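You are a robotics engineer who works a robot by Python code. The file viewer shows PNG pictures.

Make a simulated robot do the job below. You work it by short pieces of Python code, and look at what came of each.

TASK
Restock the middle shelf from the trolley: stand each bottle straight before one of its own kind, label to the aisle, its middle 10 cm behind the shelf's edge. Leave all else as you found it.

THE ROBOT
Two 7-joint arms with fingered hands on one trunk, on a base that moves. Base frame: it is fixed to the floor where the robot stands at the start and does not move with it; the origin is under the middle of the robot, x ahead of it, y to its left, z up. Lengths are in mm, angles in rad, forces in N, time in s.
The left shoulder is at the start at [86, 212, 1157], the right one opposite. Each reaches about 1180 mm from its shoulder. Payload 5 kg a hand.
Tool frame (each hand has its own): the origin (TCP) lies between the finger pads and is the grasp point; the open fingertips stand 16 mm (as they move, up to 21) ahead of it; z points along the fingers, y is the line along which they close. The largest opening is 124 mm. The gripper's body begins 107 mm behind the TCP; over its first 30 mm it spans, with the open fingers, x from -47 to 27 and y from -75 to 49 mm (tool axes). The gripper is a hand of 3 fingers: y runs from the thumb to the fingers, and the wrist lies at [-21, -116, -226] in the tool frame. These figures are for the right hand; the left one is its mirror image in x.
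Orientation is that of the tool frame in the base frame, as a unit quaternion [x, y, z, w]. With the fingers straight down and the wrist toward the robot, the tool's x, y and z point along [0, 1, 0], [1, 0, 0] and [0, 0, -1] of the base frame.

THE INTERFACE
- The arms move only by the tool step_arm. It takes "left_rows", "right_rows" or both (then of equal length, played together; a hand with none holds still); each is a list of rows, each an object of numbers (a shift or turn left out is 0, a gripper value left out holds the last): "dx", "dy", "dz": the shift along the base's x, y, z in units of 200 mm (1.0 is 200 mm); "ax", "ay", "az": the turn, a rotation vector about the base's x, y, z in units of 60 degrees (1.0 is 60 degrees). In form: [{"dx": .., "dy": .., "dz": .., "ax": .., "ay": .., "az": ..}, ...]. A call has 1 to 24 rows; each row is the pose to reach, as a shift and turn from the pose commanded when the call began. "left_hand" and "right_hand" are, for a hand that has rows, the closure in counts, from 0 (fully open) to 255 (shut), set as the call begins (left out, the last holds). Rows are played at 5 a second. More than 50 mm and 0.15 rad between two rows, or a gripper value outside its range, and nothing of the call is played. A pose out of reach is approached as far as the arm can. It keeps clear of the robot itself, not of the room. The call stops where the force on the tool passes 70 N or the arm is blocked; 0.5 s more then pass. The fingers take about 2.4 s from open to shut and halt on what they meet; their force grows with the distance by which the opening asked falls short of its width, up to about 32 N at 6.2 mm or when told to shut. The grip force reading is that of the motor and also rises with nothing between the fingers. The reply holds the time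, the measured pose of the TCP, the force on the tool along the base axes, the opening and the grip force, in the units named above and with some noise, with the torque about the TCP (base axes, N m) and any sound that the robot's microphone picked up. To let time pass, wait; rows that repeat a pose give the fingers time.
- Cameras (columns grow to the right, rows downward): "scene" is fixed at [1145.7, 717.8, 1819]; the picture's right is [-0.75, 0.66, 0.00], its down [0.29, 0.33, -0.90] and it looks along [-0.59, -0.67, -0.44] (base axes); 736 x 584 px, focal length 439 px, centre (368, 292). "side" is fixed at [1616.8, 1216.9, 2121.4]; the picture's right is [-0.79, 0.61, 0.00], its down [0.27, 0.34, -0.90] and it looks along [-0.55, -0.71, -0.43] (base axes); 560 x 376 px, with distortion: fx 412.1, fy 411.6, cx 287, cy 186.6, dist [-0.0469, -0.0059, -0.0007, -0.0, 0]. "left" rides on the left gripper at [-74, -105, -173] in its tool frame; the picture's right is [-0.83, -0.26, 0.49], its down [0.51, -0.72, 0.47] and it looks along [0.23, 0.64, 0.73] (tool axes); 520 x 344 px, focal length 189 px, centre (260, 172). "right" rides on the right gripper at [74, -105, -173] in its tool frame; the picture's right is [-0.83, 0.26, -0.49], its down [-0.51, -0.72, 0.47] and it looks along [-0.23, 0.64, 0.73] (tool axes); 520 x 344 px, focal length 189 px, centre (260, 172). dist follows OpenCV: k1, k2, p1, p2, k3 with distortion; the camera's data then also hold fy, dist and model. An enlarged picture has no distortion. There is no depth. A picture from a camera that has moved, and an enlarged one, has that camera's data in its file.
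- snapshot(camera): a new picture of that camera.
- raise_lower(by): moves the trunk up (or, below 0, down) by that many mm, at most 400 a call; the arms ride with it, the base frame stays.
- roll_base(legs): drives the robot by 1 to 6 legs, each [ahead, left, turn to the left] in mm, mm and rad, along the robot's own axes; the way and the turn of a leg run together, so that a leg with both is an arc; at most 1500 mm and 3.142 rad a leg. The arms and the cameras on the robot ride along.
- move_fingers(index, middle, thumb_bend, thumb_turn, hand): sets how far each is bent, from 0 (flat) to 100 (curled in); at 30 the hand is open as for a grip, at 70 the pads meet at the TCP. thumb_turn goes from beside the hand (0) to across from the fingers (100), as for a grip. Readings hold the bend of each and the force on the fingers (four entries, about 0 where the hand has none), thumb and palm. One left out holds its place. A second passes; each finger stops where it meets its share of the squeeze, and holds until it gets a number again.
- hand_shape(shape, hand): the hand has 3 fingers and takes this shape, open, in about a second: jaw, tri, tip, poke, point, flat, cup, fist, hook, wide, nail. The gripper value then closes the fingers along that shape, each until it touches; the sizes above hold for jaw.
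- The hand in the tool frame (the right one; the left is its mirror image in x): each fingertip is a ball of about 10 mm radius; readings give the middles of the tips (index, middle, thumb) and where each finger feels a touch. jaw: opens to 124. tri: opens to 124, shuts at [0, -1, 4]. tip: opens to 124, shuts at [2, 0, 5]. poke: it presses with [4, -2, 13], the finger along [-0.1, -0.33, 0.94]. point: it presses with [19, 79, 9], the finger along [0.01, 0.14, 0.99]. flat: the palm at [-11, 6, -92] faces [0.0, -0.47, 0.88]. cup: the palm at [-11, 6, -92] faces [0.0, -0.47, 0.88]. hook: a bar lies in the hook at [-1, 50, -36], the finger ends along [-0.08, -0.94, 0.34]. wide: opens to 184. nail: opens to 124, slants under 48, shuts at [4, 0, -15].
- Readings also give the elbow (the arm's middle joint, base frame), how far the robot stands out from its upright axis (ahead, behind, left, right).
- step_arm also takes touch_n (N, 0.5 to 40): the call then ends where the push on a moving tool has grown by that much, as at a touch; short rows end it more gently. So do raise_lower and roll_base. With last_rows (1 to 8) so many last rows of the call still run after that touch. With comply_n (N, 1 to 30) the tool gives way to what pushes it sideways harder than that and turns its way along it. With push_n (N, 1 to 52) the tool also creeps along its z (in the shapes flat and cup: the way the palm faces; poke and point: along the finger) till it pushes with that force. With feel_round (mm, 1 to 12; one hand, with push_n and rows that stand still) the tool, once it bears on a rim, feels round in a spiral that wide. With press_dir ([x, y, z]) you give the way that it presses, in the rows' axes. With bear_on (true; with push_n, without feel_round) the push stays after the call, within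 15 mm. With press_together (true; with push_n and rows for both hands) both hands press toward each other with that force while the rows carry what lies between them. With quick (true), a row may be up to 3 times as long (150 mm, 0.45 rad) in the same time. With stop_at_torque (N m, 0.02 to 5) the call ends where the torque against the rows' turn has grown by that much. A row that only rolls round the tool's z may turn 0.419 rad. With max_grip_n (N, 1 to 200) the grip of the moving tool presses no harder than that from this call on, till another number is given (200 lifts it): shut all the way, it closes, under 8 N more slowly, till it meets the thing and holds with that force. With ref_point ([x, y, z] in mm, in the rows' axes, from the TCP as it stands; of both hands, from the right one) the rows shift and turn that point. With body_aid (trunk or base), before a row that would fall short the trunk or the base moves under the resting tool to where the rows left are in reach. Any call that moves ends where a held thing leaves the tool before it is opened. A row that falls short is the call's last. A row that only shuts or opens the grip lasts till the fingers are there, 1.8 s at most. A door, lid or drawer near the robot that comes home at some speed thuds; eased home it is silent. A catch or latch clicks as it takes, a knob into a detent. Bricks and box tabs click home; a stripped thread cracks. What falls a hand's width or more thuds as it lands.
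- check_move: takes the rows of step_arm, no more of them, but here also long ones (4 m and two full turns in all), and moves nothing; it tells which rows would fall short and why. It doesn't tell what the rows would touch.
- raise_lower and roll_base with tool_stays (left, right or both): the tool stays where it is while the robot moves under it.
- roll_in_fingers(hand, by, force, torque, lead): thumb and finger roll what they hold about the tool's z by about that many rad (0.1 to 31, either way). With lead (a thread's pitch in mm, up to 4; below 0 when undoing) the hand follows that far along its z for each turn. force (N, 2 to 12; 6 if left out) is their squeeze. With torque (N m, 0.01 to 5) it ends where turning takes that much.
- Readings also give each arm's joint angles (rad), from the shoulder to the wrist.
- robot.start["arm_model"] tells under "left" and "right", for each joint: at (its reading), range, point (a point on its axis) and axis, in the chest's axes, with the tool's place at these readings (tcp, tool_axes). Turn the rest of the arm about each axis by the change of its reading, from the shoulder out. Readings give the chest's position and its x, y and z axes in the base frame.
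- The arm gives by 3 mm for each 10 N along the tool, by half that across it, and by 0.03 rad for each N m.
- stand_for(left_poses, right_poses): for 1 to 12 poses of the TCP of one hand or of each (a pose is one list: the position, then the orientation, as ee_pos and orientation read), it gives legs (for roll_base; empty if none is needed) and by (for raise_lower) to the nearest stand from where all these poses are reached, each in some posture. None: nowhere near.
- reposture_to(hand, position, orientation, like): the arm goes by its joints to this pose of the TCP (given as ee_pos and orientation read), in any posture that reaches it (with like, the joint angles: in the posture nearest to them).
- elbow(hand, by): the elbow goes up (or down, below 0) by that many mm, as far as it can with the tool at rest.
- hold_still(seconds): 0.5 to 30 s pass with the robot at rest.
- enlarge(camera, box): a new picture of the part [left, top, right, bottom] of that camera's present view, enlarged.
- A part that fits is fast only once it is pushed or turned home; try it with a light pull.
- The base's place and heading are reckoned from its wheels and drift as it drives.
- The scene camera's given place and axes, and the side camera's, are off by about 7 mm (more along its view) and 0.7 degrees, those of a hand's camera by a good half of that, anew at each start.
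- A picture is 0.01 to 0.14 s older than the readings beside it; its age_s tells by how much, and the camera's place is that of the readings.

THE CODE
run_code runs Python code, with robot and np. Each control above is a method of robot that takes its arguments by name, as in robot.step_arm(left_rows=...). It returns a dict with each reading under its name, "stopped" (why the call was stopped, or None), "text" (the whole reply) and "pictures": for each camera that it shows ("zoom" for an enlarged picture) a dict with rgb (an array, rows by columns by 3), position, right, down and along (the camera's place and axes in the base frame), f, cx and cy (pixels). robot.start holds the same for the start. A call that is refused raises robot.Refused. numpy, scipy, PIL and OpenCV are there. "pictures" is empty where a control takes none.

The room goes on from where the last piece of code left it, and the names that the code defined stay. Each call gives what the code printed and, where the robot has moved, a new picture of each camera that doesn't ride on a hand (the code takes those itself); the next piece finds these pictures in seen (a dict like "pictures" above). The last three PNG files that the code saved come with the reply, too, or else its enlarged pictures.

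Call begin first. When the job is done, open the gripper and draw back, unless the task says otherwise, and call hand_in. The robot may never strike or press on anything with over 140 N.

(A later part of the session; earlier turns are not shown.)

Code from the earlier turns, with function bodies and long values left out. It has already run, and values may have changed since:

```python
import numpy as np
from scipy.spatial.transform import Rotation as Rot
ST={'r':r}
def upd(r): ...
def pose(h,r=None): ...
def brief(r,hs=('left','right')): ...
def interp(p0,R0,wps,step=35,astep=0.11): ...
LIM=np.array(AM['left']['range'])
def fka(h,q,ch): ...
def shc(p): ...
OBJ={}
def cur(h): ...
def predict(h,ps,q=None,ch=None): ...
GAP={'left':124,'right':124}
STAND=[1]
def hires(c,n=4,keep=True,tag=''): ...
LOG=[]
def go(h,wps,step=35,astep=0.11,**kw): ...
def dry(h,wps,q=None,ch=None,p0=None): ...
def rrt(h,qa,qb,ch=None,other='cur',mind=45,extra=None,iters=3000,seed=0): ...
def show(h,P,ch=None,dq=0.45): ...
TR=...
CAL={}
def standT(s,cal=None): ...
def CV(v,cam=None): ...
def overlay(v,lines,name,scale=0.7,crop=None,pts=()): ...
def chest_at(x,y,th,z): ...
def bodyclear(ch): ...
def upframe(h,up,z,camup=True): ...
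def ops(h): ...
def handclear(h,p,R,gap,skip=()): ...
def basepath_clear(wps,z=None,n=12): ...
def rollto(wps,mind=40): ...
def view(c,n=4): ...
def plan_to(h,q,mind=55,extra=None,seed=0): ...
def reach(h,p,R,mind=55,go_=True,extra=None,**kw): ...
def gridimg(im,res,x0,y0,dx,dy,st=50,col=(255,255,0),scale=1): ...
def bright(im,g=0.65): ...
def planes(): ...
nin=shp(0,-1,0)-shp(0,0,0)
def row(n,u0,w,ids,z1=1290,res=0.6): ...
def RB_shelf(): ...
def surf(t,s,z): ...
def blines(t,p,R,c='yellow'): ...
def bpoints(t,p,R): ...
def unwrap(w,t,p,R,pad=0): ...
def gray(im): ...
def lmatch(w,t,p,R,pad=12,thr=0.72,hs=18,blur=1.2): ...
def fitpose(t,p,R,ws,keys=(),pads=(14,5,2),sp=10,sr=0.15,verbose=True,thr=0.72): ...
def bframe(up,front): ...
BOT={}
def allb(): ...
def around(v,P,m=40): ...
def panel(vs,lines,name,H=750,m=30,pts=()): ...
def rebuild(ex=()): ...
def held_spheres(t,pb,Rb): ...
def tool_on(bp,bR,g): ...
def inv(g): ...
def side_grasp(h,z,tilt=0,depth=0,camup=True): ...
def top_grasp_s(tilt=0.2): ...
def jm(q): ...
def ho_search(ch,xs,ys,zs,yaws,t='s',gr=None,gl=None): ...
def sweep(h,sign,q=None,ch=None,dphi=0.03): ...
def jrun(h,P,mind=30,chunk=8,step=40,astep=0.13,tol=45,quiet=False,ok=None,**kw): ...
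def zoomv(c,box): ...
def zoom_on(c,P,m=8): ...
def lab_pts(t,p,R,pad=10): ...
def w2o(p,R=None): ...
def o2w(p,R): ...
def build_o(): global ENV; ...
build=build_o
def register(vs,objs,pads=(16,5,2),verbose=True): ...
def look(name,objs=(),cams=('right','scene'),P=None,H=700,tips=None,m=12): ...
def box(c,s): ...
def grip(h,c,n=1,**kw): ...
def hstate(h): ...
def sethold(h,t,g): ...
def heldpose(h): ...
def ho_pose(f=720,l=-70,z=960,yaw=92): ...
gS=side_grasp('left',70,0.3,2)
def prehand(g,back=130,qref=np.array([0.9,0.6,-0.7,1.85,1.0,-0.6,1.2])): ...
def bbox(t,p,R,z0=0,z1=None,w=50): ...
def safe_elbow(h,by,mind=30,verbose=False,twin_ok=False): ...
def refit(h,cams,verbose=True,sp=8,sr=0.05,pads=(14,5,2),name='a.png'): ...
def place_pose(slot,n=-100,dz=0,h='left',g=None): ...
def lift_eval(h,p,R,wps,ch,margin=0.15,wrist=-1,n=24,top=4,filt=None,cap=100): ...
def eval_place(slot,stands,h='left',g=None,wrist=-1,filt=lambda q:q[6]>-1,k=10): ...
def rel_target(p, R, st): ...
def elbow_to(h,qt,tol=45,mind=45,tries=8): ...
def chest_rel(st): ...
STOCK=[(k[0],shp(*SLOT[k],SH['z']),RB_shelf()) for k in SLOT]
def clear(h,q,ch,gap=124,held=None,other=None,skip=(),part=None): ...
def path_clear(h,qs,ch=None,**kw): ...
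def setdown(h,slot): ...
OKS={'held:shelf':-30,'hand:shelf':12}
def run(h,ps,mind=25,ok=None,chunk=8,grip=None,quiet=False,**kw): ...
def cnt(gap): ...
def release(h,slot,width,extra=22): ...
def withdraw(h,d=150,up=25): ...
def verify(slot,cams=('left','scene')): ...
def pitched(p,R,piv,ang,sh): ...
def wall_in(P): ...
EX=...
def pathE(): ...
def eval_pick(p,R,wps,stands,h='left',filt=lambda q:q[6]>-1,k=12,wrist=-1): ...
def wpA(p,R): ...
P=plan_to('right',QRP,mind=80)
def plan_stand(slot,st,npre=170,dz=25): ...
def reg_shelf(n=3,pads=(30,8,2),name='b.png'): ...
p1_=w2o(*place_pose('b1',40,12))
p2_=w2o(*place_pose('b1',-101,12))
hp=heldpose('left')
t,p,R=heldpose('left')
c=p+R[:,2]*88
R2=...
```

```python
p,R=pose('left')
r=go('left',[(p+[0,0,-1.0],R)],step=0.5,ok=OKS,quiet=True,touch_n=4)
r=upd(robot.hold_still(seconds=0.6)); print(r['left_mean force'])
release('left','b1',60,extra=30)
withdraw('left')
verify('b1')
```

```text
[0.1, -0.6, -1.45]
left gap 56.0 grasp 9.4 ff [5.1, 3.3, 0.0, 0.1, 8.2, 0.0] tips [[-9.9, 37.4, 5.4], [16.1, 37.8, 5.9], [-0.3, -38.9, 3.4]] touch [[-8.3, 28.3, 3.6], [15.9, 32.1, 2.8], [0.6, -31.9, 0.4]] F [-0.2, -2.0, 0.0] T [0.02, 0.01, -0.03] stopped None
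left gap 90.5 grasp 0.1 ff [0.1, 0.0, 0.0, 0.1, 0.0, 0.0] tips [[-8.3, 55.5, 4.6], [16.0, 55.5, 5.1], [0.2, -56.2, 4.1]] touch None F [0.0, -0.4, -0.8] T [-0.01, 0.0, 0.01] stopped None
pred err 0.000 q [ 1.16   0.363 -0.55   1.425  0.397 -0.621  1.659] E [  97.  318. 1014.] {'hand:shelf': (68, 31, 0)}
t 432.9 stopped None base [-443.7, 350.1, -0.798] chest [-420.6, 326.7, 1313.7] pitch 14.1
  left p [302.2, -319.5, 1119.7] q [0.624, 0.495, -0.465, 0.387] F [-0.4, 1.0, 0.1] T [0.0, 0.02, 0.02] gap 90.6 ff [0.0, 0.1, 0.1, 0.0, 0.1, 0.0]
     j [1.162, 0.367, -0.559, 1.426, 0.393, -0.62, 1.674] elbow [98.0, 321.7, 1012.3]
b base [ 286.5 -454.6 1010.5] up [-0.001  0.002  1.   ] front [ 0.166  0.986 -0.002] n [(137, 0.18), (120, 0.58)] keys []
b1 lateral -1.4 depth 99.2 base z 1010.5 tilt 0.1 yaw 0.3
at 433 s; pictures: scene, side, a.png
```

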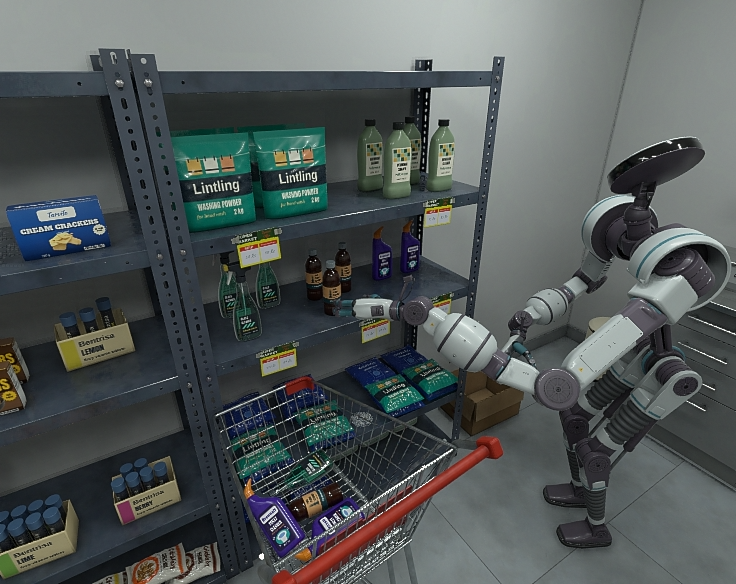

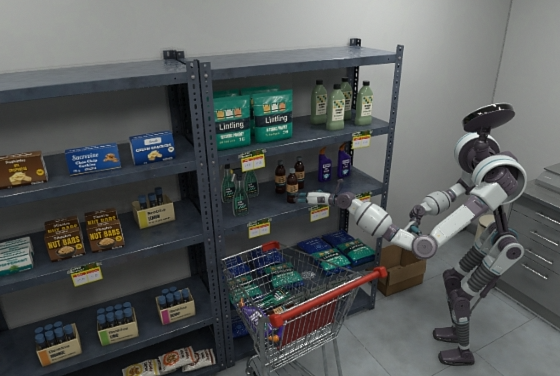

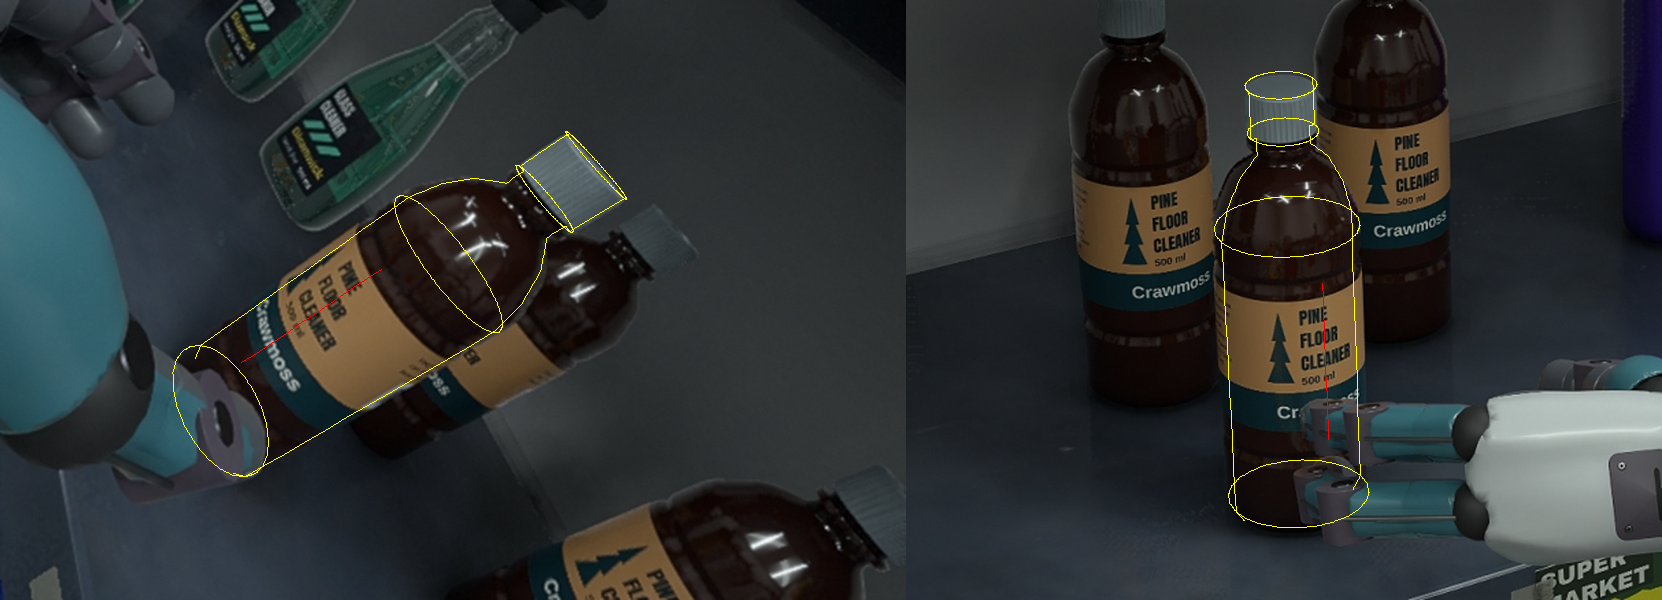

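```python
print(EX,gS, TR['flo'],TR['rim'])
print(BOT.keys())
rebuild(ex=('E',))
pE,RE=tool_on(*BOT['E'][1:],gS); print(pE,RE)
for gap in (95,101,110,124): print(gap,handclear('left',*w2o(pE,RE),gap))
wp=[w2o(*x) for x in pathE()]
for x in wp: print(x[0].round(), round(handclear('left',*x,87)))
eval_pick(*w2o(pE,RE),wp,[(x,y,th,1362) for x in (-150,-80,-20) for y in (150,220,290) for th in (-1.3,-1.5,-1.7)],wrist=1,filt=None)
print(CAL[('stand',STAND[0])])
```

```text
[(0, (0, 0, 4)), (-0.15, (-3, 0, 3)), (-0.3, (-15, 3, 3)), (-0.45, (-35, 6, 3)), (-0.6, (-62, 10, 3)), (-0.62, (-72, 14, 40)), (-0.62, (-76, 20, 90)), (-0.55, (-60, 40, 150)), (-0.3, (-10, 60, 260))] (array([ 0.,  2., 70.]), array([[-0.   , -1.   ,  0.   ],
       [-0.296,  0.   ,  0.955],
       [-0.955,  0.   , -0.296]])) [array([ 494.351, -281.214,  597.   ]), array([ 793.209, -307.361,  597.   ]), array([876.386, 127.043, 555.   ]), array([487.87 , 161.033, 555.   ])] [array([ 466.658, -391.219,  825.   ]), array([ 801.379, -420.504,  825.   ]), array([930.006, 200.65 , 975.   ]), array([447.847, 242.833, 975.   ])]
dict_keys(['C', 'D', 'E', 'F'])
[ 583.703 -215.912  616.551] [[-0.952 -0.015 -0.305]
 [ 0.017  0.995 -0.1  ]
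 [ 0.305 -0.101 -0.947]]
95 8.565155521317124
101 8.731757189970416
110 5.742888470502351
124 -0.09315572947509843
[ 575. -227.  621.] 13
[ 577. -224.  649.] 32
[ 574. -218.  678.] 42
[ 567. -212.  705.] 45
[ 557. -205.  729.] 41
[ 549. -200.  769.] 58
[ 545. -194.  819.] 63
[ 553. -175.  868.] 74
[ 580. -161.  935.] 109
(-80, 150, -1.7, 1362) 207 93 0.36 [ 0.886  1.269 -1.595  1.121 -1.158  1.192 -0.381] [ 0.927  1.827 -1.397  1.597 -0.955  1.548 -0.562] [ 554.  -74. 1210.]
(-20, 150, -1.7, 1362) 230 84 0.36 [ 0.367  1.218 -0.835  1.275 -1.475  1.336 -0.19 ] [ 0.102  1.985 -0.877  1.749 -0.659  1.247 -0.673] [ 616.  -14. 1169.]
(-20, 220, -1.7, 1362) 230 86 0.34 [ 0.909  1.179 -1.477  1.107 -1.256  1.284 -0.257] [ 0.944  1.727 -1.278  1.626 -0.976  1.589 -0.381] [ 593.  -31. 1183.]
(-80, 220, -1.7, 1362) 274 93 0.28 [ 1.231  1.127 -2.062  0.933 -0.912  1.199 -0.482] [ 1.533  1.706 -1.777  1.472 -1.07   1.731 -0.456] [ 516.  -80. 1205.]
(-20, 290, -1.7, 1362) 222 90 0.28 [ 1.204  1.037 -1.887  0.883 -1.023  1.287 -0.368] [ 1.461  1.59  -1.652  1.478 -1.033  1.718 -0.324] [ 549.  -37. 1181.]
(-20, 150, -1.5, 1362) 224 83 0.31 [ 1.114  1.093 -1.692  1.202 -1.33   1.28  -0.206] [ 1.286  1.597 -1.477  1.701 -1.116  1.7   -0.29 ] [ 614.  -29. 1182.]
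(-20, 220, -1.5, 1362) 223 87 0.27 [ 1.337  0.938 -2.019  1.008 -1.101  1.258 -0.302] [ 1.671  1.462 -1.824  1.564 -1.086  1.736 -0.278] [ 578.  -40. 1188.]
(-80, 150, -1.5, 1362) 195 92 0.24 [ 1.253  1.062 -1.943  1.044 -1.158  1.245 -0.377] [ 1.542  1.584 -1.724  1.551 -1.14   1.767 -0.41 ] [ 549.  -56. 1196.]
(-20, 150, -1.3, 1362) 201 85 0.27 [ 1.411  0.826 -2.093  1.092 -1.18   1.253 -0.26 ] [ 1.783  1.319 -1.938  1.622 -1.108  1.733 -0.272] [ 595.  -39. 1190.]
(-20, 220, -1.3, 1362) 221 89 0.24 [ 1.4    0.68  -2.074  0.856 -1.112  1.337 -0.34 ] [ 1.793  1.174 -1.947  1.468 -1.055  1.744 -0.288] [ 553.  -20. 1167.]
(-80, 150, -1.3, 1362) 190 93 0.21 [ 1.371  0.815 -2.048  0.919 -1.164  1.314 -0.403] [ 1.76   1.307 -1.911  1.471 -1.133  1.797 -0.396] [ 530.  -38. 1177.]
(-150, 150, -1.7, 1362) 191 84 0.24 [ 1.026  1.212 -1.861  0.885 -0.961  1.21  -0.599] [ 1.207  1.78  -1.606  1.393 -1.032  1.685 -0.666] [ 470. -101. 1201.]
[-2.453 -8.455  0.019]
at 433 s; pictures: none, as the robot has not moved
```

```python
for i,(h,qa,qp,qb,ch,c) in enumerate(LOG):
    if qa[5]*qb[5]<0 or qa[5]*qp[5]<0 or np.abs(qp-qb).max()>0.35: print(i,h,qa,'pred',qp,'got',qb,len(c))
print(len(LOG)); print(LIM)
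```

```text
4 right [-0.033  0.726 -0.257  2.351  2.663  0.138 -0.881] pred [ 0.219  0.809 -0.245  2.35   2.656 -0.567 -0.902] got [ 0.187  0.707 -0.169  2.351  2.48  -0.627 -0.735] 8
137
[[-1.152  2.967]
 [-0.401  2.566]
 [-2.566  2.566]
 [ 0.035  2.513]
 [-2.862  2.862]
 [-2.007  2.007]
 [-3.002  3.002]]
at 433 s; pictures: none, as the robot has not moved
```

```python
p,R=pose('left'); Q,t=standT(STAND[0]); o=-Q.T@nin
r=go('left',[(p+o*170+[0,0,60],R)],step=30,chunk=4,mind=40)
r=upd(robot.raise_lower(by=48)); brief(r,('left',))
stE=(-50,190,-1.7)
ch=chest_rel(stE); print(ch[0],chest_at(*stE,1362)[0])
pg,Rg=w2o(pE,RE)
b=lift_eval('left',pg,Rg,wp,ch,n=72,top=6,wrist=1); print(b)
qg=b[2]
qs,e=predict('left',interp(pg,Rg,[(pg+[-10,25,150],Rg),(pg+[-20,40,400],Rg)]),qg,ch); print(e,qs[-1],path_clear('left',qs,ch))
qhov=qs[-1]; k=fka('left',qhov,ch); print(k['E'],k['W'],k['p'])
```

```text
pred err 0.000 q [ 1.051  0.692 -0.46   1.744  0.627 -0.701  1.676] E [ 140.  474. 1036.] {'hand:shelf': (113, 31, 0), 'hand:placed': (126, 27, 0)}
t 436.7 stopped None base [-443.7, 350.0, -0.798] chest [-420.8, 325.8, 1312.1] pitch 14.1
  left p [334.2, -154.0, 1180.3] q [0.625, 0.494, -0.465, 0.387] F [-0.7, 0.5, 1.0] T [-0.01, 0.01, -0.01] gap 90.6 ff [0.1, 0.1, 0.0, 0.1, 0.0, 0.0]
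     j [1.054, 0.686, -0.457, 1.742, 0.628, -0.705, 1.67] elbow [140.3, 472.7, 1036.1]
t 437.9 stopped None base [-443.7, 350.0, -0.798] chest [-441.6, 348.1, 1363.3] pitch 8.2
  left p [334.9, -152.0, 1227.8] q [0.623, 0.493, -0.468, 0.386] F [-0.4, 0.0, 0.0] T [0.07, -0.02, -0.01] gap 90.6 ff [0.0, 0.0, 0.0, 0.0, 0.1, 0.1]
     j [0.85, 0.417, -0.178, 1.646, 0.665, -0.831, 1.3] elbow [63.8, 405.2, 1029.7]
[ -50.189  187.174 1363.3  ] [ -52.905  167.639 1362.   ]
(np.float64(91.03453246383637), np.float64(0.3435610146239694), array([ 1.018,  1.178, -1.816,  1.056, -1.082,  1.205, -0.357]), array([ 1.175,  1.73 , -1.561,  1.577, -1.025,  1.645, -0.416]))
3.5336718452912704e-05 [ 1.417  1.786 -1.523  1.816 -1.233  1.774  0.02 ] {'shelf': (94, 13, 0), 'hand:shelf': (60, 14, 2), 'trolley': (118, 13, 0), 'hand:trolley': (17, 22, 0), 'hand:stock': (125, 22, 0), 'hand:bottles': (14, 27, 0), 'hand:placed': (141, 14, 5)}
[ 636.237  140.451 1384.458] [ 604.066 -279.894 1248.167] [ 555.48  -186.728 1016.552]
at 438 s; pictures: scene, side
```

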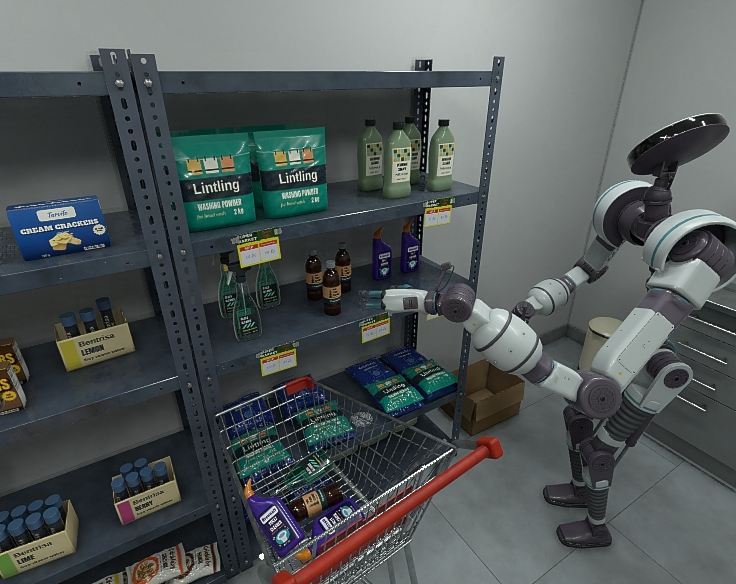

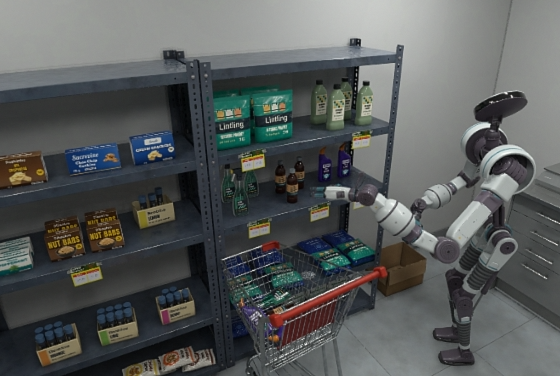

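```python
r=rollto([(-480,620,-0.798),(-480,620,-1.7)]); build()
P=plan_to('left',qhov,mind=70); 
ex=lambda q: True
if P is None:
    P=rrt('left',cur('left'),qhov,mind=70)
show('left',P,dq=0.3)
```

```text
{'left': (-25, 'hand:shelf', 18, [-480.0, 620.0, -1.7]), 'right': (66, 'furn', 7, [-480.0, 620.0, -1.54]), 'body': (375, [-447.0, 374.55, -0.8])}
Traceback (most recent call last):
  File "code107", line 1, in <module>
    r=rollto([(-480,620,-0.798),(-480,620,-1.7)]); build()
  File "code34", line 4, in rollto
    if min(v[0] for v in bc.values())<mind: raise RuntimeError('drive refused')
                                            ^^^^^^^^^^^^^^^^^^^^^^^^^^^^^^^^^^^
RuntimeError: drive refused
at 438 s; pictures: none, as the robot has not moved
```

```python
for st in [(-420,700,-1.3),(-420,700,-1.5),(-400,740,-1.7),(-385,690,-1.4)]:
    print(st,basepath_clear([(st[0],st[1],-0.798),st]))
print(OBJ['furn'].min(0),OBJ['furn'].max(0))
```

```text
(-420, 700, -1.3) {'left': (148, 'hand:trolley', 18, [-420.0, 700.0, -0.8]), 'right': (135, 'furn', 7, [-420.0, 700.0, -1.3]), 'body': (381, [-441.55, 381.82, -0.8])}
(-420, 700, -1.5) {'left': (75, 'hand:shelf', 27, [-420.0, 700.0, -1.5]), 'right': (117, 'furn', 7, [-420.0, 700.0, -1.5]), 'body': (381, [-441.55, 381.82, -0.8])}
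(-400, 740, -1.7) {'left': (2, 'hand:shelf', 27, [-400.0, 740.0, -1.7]), 'right': (131, 'furn', 7, [-400.0, 740.0, -1.54]), 'body': (384, [-439.73, 385.45, -0.8])}
(-385, 690, -1.4) {'left': (108, 'hand:shelf', 27, [-385.0, 690.0, -1.4]), 'right': (159, 'furn', 7, [-385.0, 690.0, -1.4]), 'body': (380, [-438.36, 380.91, -0.8])}
[-1800.  -600.     0.] [-440. 1400.  960.]
at 438 s; pictures: none, as the robot has not moved
```

```python
r=rollto([(-390,690,-0.798),(-390,690,-1.3)]); build()
P=plan_to('left',qhov,mind=70)
if P is None:
    P=rrt('left',cur('left'),qhov,mind=70)
show('left',P,dq=0.3)
```

```text
{'left': (143, 'hand:trolley', 18, [-390.0, 690.0, -0.8]), 'right': (160, 'hand:shelf', 14, [-438.82, 380.91, -0.8]), 'body': (380, [-438.82, 380.91, -0.8])}
stand 16 [-395.4, 687.8, -1.302]
[ 0.915  0.571 -0.327  1.665  0.452 -0.543  1.16 ] E [ 134.  507. 1073.] W [ 112.  122. 1291.] p [  78. -130. 1294.] 154
[ 0.978  0.723 -0.477  1.684  0.242 -0.254  1.017] E [ 184.  532. 1118.] W [ 126.  134. 1304.] p [  81. -113. 1342.] 172
[ 1.04   0.875 -0.626  1.703  0.031  0.036  0.875] E [ 226.  566. 1166.] W [ 149.  154. 1308.] p [  67.  -82. 1355.] 202
[ 1.103  1.027 -0.776  1.722 -0.18   0.326  0.732] E [ 258.  609. 1213.] W [ 183.  182. 1305.] p [  55.  -37. 1325.] 223
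[ 1.166  1.178 -0.925  1.741 -0.391  0.615  0.59 ] E [ 281.  659. 1259.] W [ 224.  222. 1298.] p [  65.   27. 1258.] 221
[ 1.229  1.33  -1.075  1.76  -0.601  0.905  0.447] E [ 292.  716. 1300.] W [ 271.  274. 1289.] p [ 108.  117. 1172.] 180
[ 1.291  1.482 -1.224  1.778 -0.812  1.195  0.305] E [ 292.  778. 1336.] W [ 317.  339. 1279.] p [ 176.  241. 1092.] 113
[ 1.354  1.634 -1.374  1.797 -1.023  1.484  0.162] E [ 281.  843. 1365.] W [ 360.  418. 1266.] p [ 251.  397. 1037.] 128
[ 1.417  1.786 -1.523  1.816 -1.233  1.774  0.02 ] E [ 258.  908. 1386.] W [ 391.  508. 1250.] p [ 310.  575. 1018.] 197
at 443 s; pictures: scene, side
```

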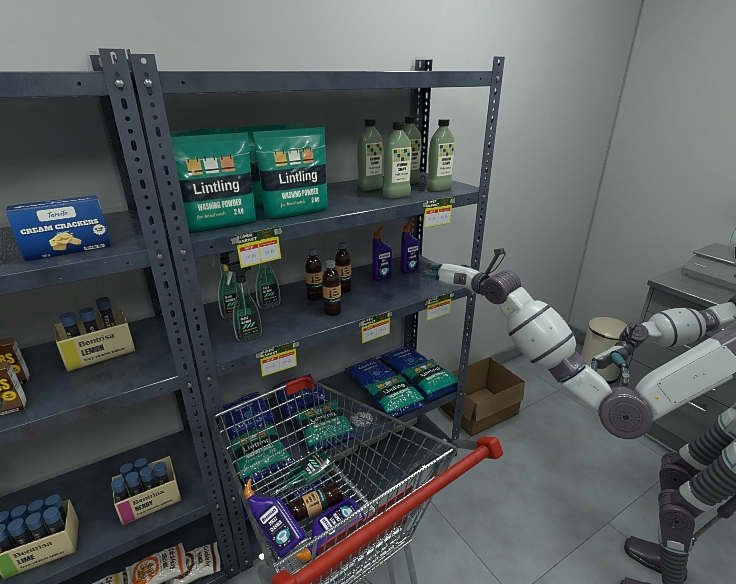

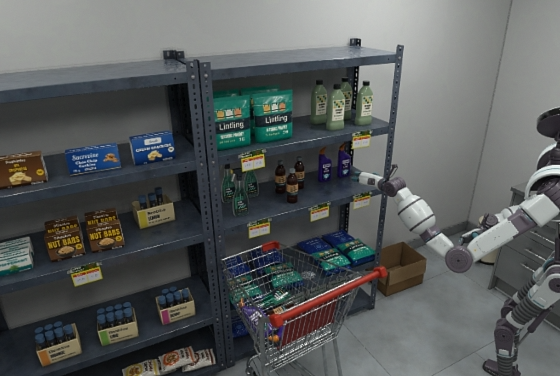

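```python
qa=cur('left').copy(); qa[5]=-0.35; qb=qa.copy(); qb[5]=0.55
show('left',[cur('left'),qb],dq=0.3)
r=jrun('left',[cur('left'),qb],mind=60,chunk=12)
```

```text
[ 0.852  0.419 -0.178  1.646  0.663 -0.556  1.302] E [  76.  490. 1031.] W [ 106.  115. 1267.] p [  53. -131. 1298.] 151
[ 0.852  0.419 -0.178  1.646  0.663 -0.28   1.302] E [  76.  490. 1031.] W [ 106.  115. 1267.] p [  59. -114. 1365.] 160
[ 0.852  0.419 -0.178  1.646  0.663 -0.003  1.302] E [  76.  490. 1031.] W [ 106.  115. 1267.] p [  66.  -80. 1424.] 201
[ 0.852  0.419 -0.178  1.646  0.663  0.273  1.302] E [  76.  490. 1031.] W [ 106.  115. 1267.] p [  72.  -31. 1472.] 221
[ 0.852  0.419 -0.178  1.646  0.663  0.55   1.302] E [  76.  490. 1031.] W [ 106.  115. 1267.] p [  77.   30. 1504.] 221
  12/12 elbow 15->15 (None) dq 0.08
t 445.9 stopped None base [-395.4, 687.8, -1.302] chest [-394.3, 683.8, 1364.5] pitch 3.1
  left p [75.5, 31.5, 1507.1] q [0.368, -0.052, -0.629, 0.683] F [0.1, -0.1, -0.4] T [0.0, 0.01, 0.01] gap 90.6 ff [0.0, 0.0, 0.0, 0.1, 0.0, 0.0]
     j [0.86, 0.452, -0.209, 1.653, 0.742, 0.56, 1.246] elbow [88.7, 496.6, 1035.2]
at 446 s; pictures: scene, side
```

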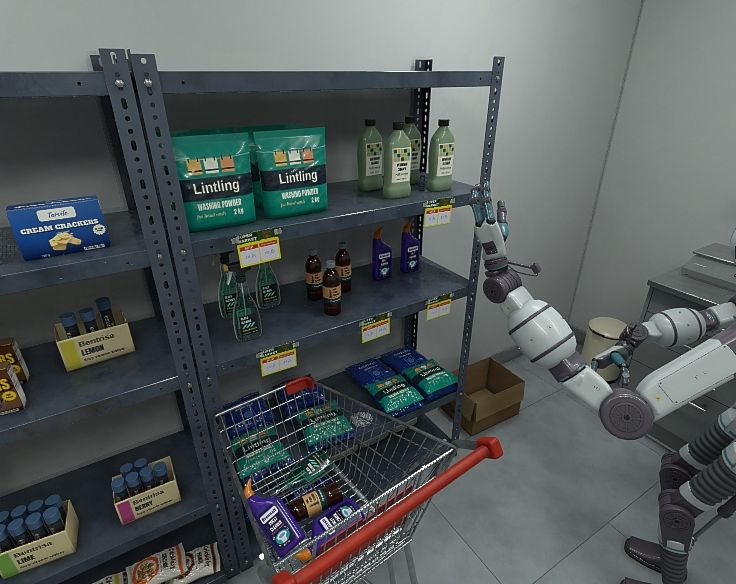

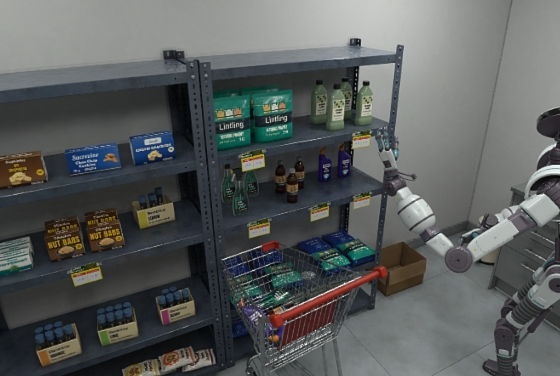

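```python
P=plan_to('left',qhov,mind=70); show('left',P,dq=0.4)
r=jrun('left',P,mind=50)
```

```text
[ 0.971  0.719 -0.472  1.686  0.347  0.803  1.001] E [ 181.  531. 1115.] W [ 123.  133. 1301.] p [ -39.   61. 1483.] 234
[ 1.083  0.986 -0.735  1.718 -0.048  1.046  0.755] E [ 249.  596. 1199.] W [ 171.  173. 1303.] p [ -68.  101. 1355.] 222
[ 1.194  1.252 -0.997  1.751 -0.443  1.288  0.51 ] E [ 286.  685. 1278.] W [ 244.  244. 1292.] p [  17.  183. 1195.] 216
[ 1.306  1.519 -1.26   1.784 -0.838  1.531  0.265] E [ 289.  792. 1344.] W [ 327.  356. 1275.] p [ 173.  340. 1073.] 112
[ 1.417  1.786 -1.523  1.816 -1.233  1.774  0.02 ] E [ 257.  907. 1386.] W [ 390.  507. 1249.] p [ 309.  574. 1018.] 196
  8/33 elbow 19->19 (None) dq 0.07
  16/33 elbow 46->5 (True) dq 0.03
  24/33 elbow 14->14 (None) dq 0.22
  29/33 elbow 16->16 (None) dq 0.33
  33/33 elbow 42->42 (None) dq 0.44
t 456.0 stopped None base [-395.5, 687.8, -1.302] chest [-392.8, 687.1, 1366.1] pitch 3.0
  left p [310.5, 575.0, 1015.1] q [-0.184, 0.97, -0.079, -0.141] F [0.2, 0.2, -0.3] T [-0.02, -0.01, 0.03] gap 90.6 ff [0.0, 0.0, 0.1, 0.0, 0.0, 0.0]
     j [0.979, 1.798, -1.194, 1.812, -1.171, 1.674, -0.017] elbow [261.6, 893.1, 1425.3]
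at 456 s; pictures: scene, side
```

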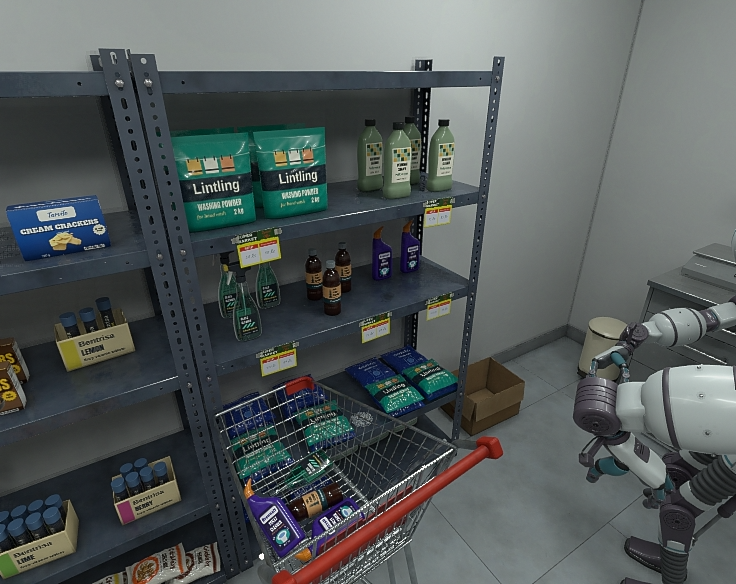

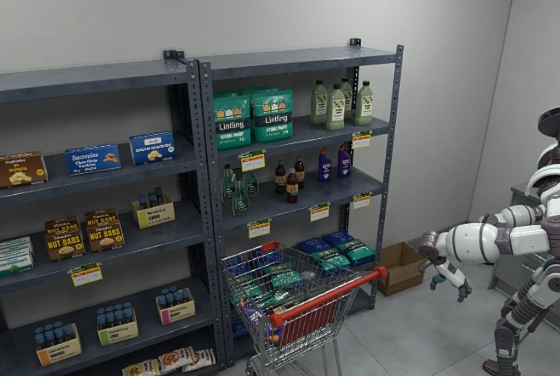

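```python
b=ST['r']['robot x, y, heading']
for wps in ([(b[0],b[1],-1.7),(-50,210,-1.7)],[(b[0],b[1],-1.7),(-300,330,-1.7),(-50,210,-1.7)],[(b[0],b[1],-1.7),(-300,330,-1.7),(-50,250,-1.7)]):
    print(basepath_clear(wps,n=20))
ch=chest_rel((-50,210,-1.7)); print(clear('right',cur('right'),ch,GAP['right']),clear('left',cur('left'),ch,100),bodyclear(ch), cur('right'), fka('right',cur('right'),ch)['p'])
```

```text
{'left': (57, 'hand:trolley', 27, [-195.47, 411.18, -1.7]), 'right': (72, 'hand:shelf', 19, [-50.0, 210.0, -1.7]), 'body': (256, [-50.0, 210.0, -1.7])}
{'left': (82, 'hand:trolley', 20, [-395.5, 687.8, -1.55]), 'right': (71, 'hand:shelf', 19, [-76.32, 222.63, -1.7]), 'body': (256, [-50.0, 210.0, -1.7])}
{'left': (79, 'hand:trolley', 27, [-168.42, 287.89, -1.7]), 'right': (105, 'hand:shelf', 19, [-76.32, 258.42, -1.7]), 'body': (252, [-50.0, 250.0, -1.7])}
{'shelf': (192, 13), 'hand:shelf': (72, 19), 'trolley': (708, 0), 'hand:trolley': (581, 27), 'chassis': (883, 13), 'hand:chassis': (678, 22), 'stock': (331, 13), 'hand:stock': (158, 34), 'bottles': (940, 13), 'hand:bottles': (699, 27), 'placed': (738, 13), 'hand:placed': (512, 27), 'furn': (537, 7), 'hand:furn': (536, 19), 'body': (233, 4)} {'shelf': (159, 13), 'hand:shelf': (104, 14), 'trolley': (300, 7), 'hand:trolley': (133, 31), 'chassis': (730, 12), 'hand:chassis': (498, 27), 'stock': (244, 13), 'hand:stock': (203, 14), 'bottles': (530, 13), 'hand:bottles': (347, 27), 'placed': (246, 13), 'hand:placed': (180, 14), 'furn': (1258, 0), 'hand:furn': (1216, 31), 'body': (284, 4)} 256.15157239314544 [-0.091  0.759 -0.454  2.011  1.557 -0.646  0.449] [-144.963 -120.191  805.933]
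at 456 s; pictures: none, as the robot has not moved
```

```python
r=rollto([(b[0],b[1],-1.7),(-300,330,-1.7),(-50,225,-1.7)]); build(); brief(r)
v=hires('left',3,keep=False); register([v],list(BOT.values()),pads=(30,8,2))
overlay(CV(v),[l for o in list(BOT.values()) for l in blines(*o)],'b.png',1.0)
```

```text
{'left': (82, 'hand:trolley', 20, [-395.5, 687.8, -1.56]), 'right': (83, 'hand:shelf', 19, [-72.73, 234.55, -1.7]), 'body': (255, [-50.0, 225.0, -1.7])}
stand 17 [-50.3, 222.9, -1.699]
t 463.2 stopped None base [-50.3, 222.9, -1.699] chest [-52.9, 222.4, 1365.7] pitch -1.4
  left p [553.2, -152.9, 1016.8] q [0.01, 0.987, -0.049, -0.154] F [0.1, -0.2, 0.4] T [-0.04, -0.06, 0.01] gap 90.6 ff [0.0, 0.0, 0.1, 0.0, 0.0, 0.0]
     j [0.979, 1.798, -1.192, 1.812, -1.173, 1.676, -0.016] elbow [632.5, 159.6, 1423.9]
  right p [-149.9, -107.8, 807.1] q [0.797, -0.066, 0.571, -0.184] F [-0.1, -0.1, -0.5] T [-0.02, -0.02, 0.0] gap 63.3 ff [0.0, 0.1, 0.0, 0.0, 0.0, 0.0]
     j [-0.089, 0.759, -0.452, 2.011, 1.557, -0.646, 0.449] elbow [-570.7, 338.5, 1009.3]
stand 17 [-2.107  0.896 18.397] dz 0.1 shift at objects [-2.1  1.6  0. ] [(30, 0.38), (91, 0.19)]
at 463 s; pictures: scene, side, b.png
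```

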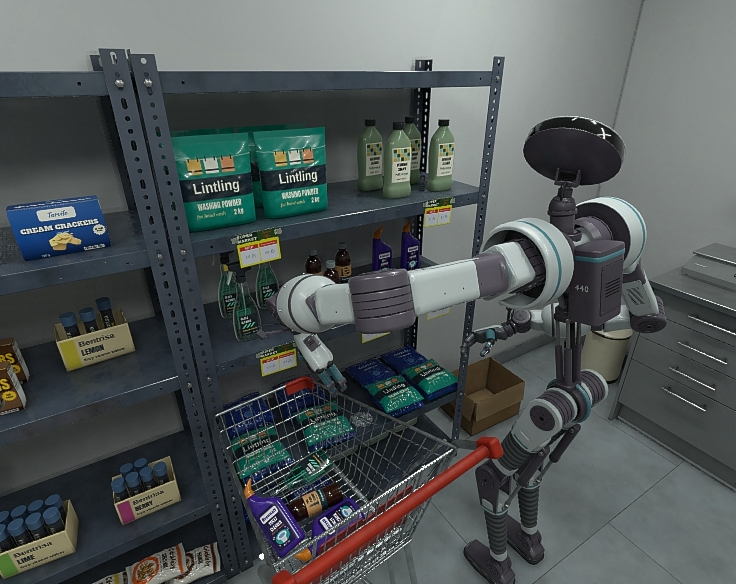

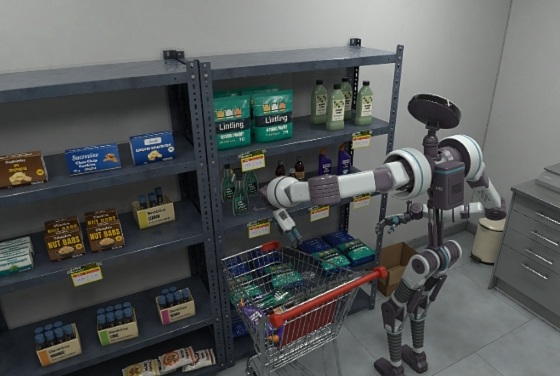

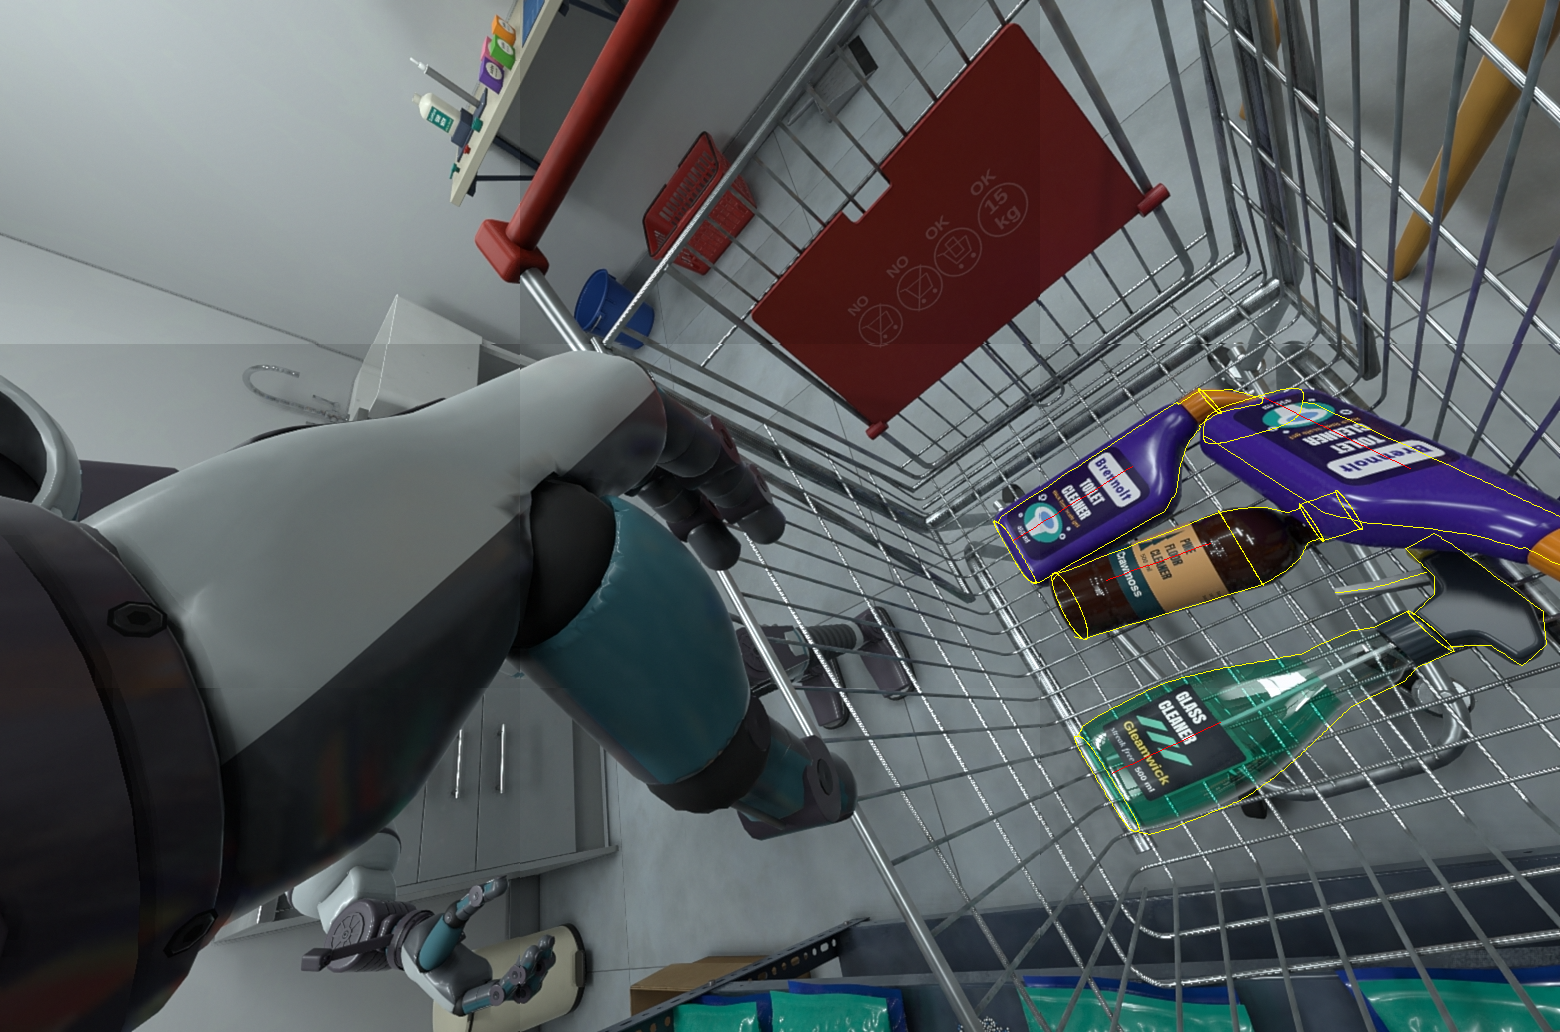

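```python
rebuild(ex=('E',))
r=grip('left',cnt(103),n=3); hstate('left')
pg,Rg=w2o(pE,RE)
pre=(pg+np.array([10,20,130]),Rg)
q1=dry('left',[pre]); q2=dry('left',[pre,(pg,Rg)])
r=go('left',[pre],step=30,chunk=5,mind=35)
```

```text
left gap 104.2 grasp 0.1 ff [0.1, 0.0, 0.0, 0.0, 0.0, 0.0] tips [[-9.3, 59.9, 5.5], [16.0, 60.9, 5.0], [-0.2, -63.1, 4.3]] touch None F [-0.2, -0.4, 0.3] T [0.0, -0.03, 0.0] stopped None
err 0.000 q [ 0.84   1.377 -1.355  1.294 -1.282  1.428 -0.222] E [ 604.   33. 1267.] {'shelf': (117, 13, 7), 'hand:shelf': (64, 14, 7), 'hand:trolley': (84, 22, 7), 'hand:bottles': (86, 27, 7), 'hand:placed': (143, 14, 7)}
err 0.000 q [ 0.79   1.107 -1.382  0.926 -1.288  1.364 -0.354] E [ 546.  -21. 1164.] {'shelf': (101, 13, 10), 'hand:shelf': (61, 14, 8), 'trolley': (95, 12, 11), 'hand:trolley': (8, 22, 11), 'hand:stock': (124, 22, 11), 'hand:bottles': (15, 28, 11), 'hand:placed': (143, 14, 7)}
pred err 0.000 q [ 0.84   1.377 -1.354  1.294 -1.282  1.428 -0.222] E [ 604.   33. 1267.] {'shelf': (117, 13, 9), 'hand:shelf': (64, 14, 9), 'hand:trolley': (84, 22, 9), 'hand:bottles': (86, 27, 9), 'hand:placed': (143, 14, 9)}
t 468.0 stopped None base [-50.0, 222.8, -1.699] chest [-52.1, 222.6, 1366.9] pitch -1.4
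  left p [589.6, -208.2, 745.5] q [0.011, 0.987, -0.049, -0.154] F [0.1, 0.0, 0.3] T [0.0, 0.0, 0.04] gap 104.2 ff [0.1, 0.0, 0.0, 0.0, 0.0, 0.0]
     j [0.841, 1.374, -1.36, 1.286, -1.283, 1.429, -0.225] elbow [604.2, 37.4, 1265.3]
at 468 s; pictures: scene, side
```

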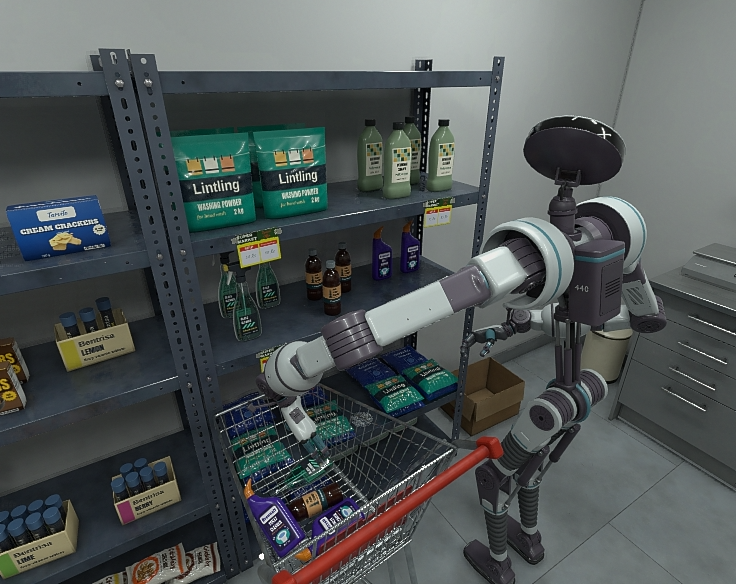

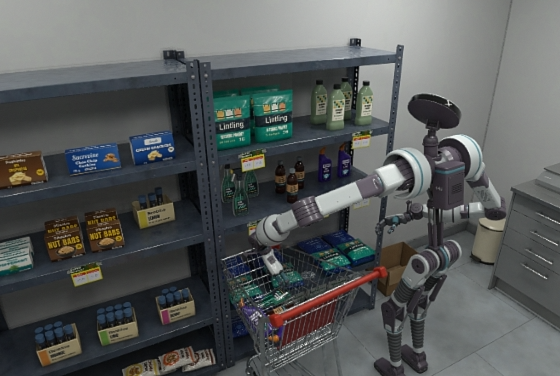

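```python
v=hires('left',3,keep=False); register([v],list(BOT.values()),pads=(8,2))
ws=[zoom_on(c,lab_pts(*BOT['E'],pad=15),3) for c in ('left','scene')]
pf,Rf=fitpose(*BOT['E'],ws,sp=5,sr=0.04)
print(pf-BOT['E'][1],np.degrees(Rot.from_matrix(Rf@BOT['E'][2].T).as_rotvec()))
overlay(CV(v),[l for o in list(BOT.values()) for l in blines(*o)],'b.png',1.0)
```

```text
stand 17 [-2.997 -0.311 18.512] dz -0.1 shift at objects [-0.9 -1.1  0. ] [(48, 0.25)]
s base [ 513.4 -216.3  616.5] up [ 1.     0.014 -0.007] front [0.004 0.188 0.982] n [(166, 0.17), (102, 0.26)] keys []
[-0.31   0.316 -2.831] [-5.075 -0.33   0.073]
at 468 s; pictures: b.png
```

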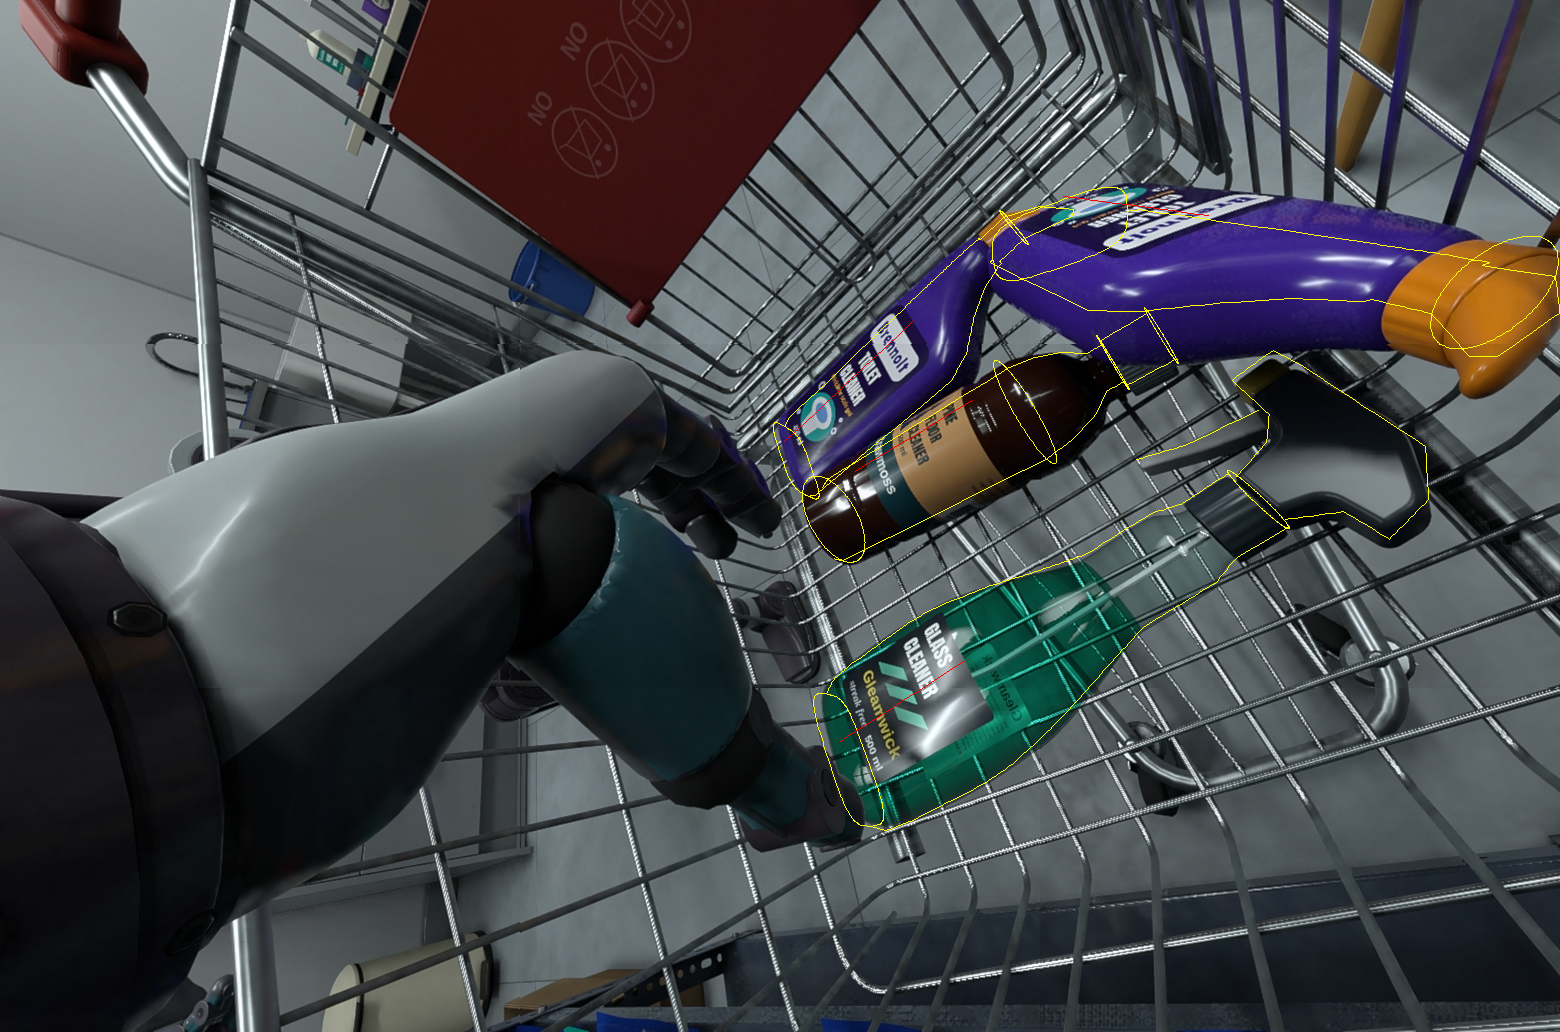

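```python
pg,Rg=w2o(pE,RE)
r=go('left',[(pg+np.array([2,4,45]),Rg)],step=20,ok={'hand:trolley':3,'hand:bottles':5},quiet=True)
r=go('left',[(pg,Rg)],step=6,ok={'hand:trolley':3,'hand:bottles':5},touch_n=3)
hstate('left')
ws=look('a.png',[BOT['E']],cams=('left','scene'),P=bbox(*BOT['E'],w=70),H=700,m=3,tips=('left',))
```

```text
pred err 0.000 q [ 0.782  1.104 -1.37   0.92  -1.295  1.37  -0.355] E [ 546.  -18. 1162.] {'shelf': (97, 13, 0), 'hand:shelf': (71, 14, 0), 'trolley': (94, 12, 7), 'hand:trolley': (8, 22, 7), 'hand:stock': (124, 22, 7), 'hand:bottles': (15, 28, 7)}
t 472.4 stopped None base [-50.0, 222.7, -1.699] chest [-51.5, 221.5, 1366.7] pitch -1.4
  left p [577.4, -225.0, 616.7] q [0.009, 0.986, -0.051, -0.156] F [0.9, -0.6, -0.1] T [0.0, -0.01, -0.01] gap 104.2 ff [0.1, 0.1, 0.0, 0.1, 0.0, 0.0]
     j [0.773, 1.108, -1.363, 0.925, -1.293, 1.365, -0.353] elbow [546.5, -18.4, 1162.0]
left gap 104.2 grasp 0.2 ff [0.1, 0.1, 0.0, 0.1, 0.0, 0.0] tips [[-9.3, 59.9, 5.5], [16.0, 60.9, 5.0], [-0.2, -63.1, 4.3]] touch None F [0.9, -0.6, -0.1] T [0.0, -0.01, -0.01] stopped None
at 472 s; pictures: scene, side, a.png
```

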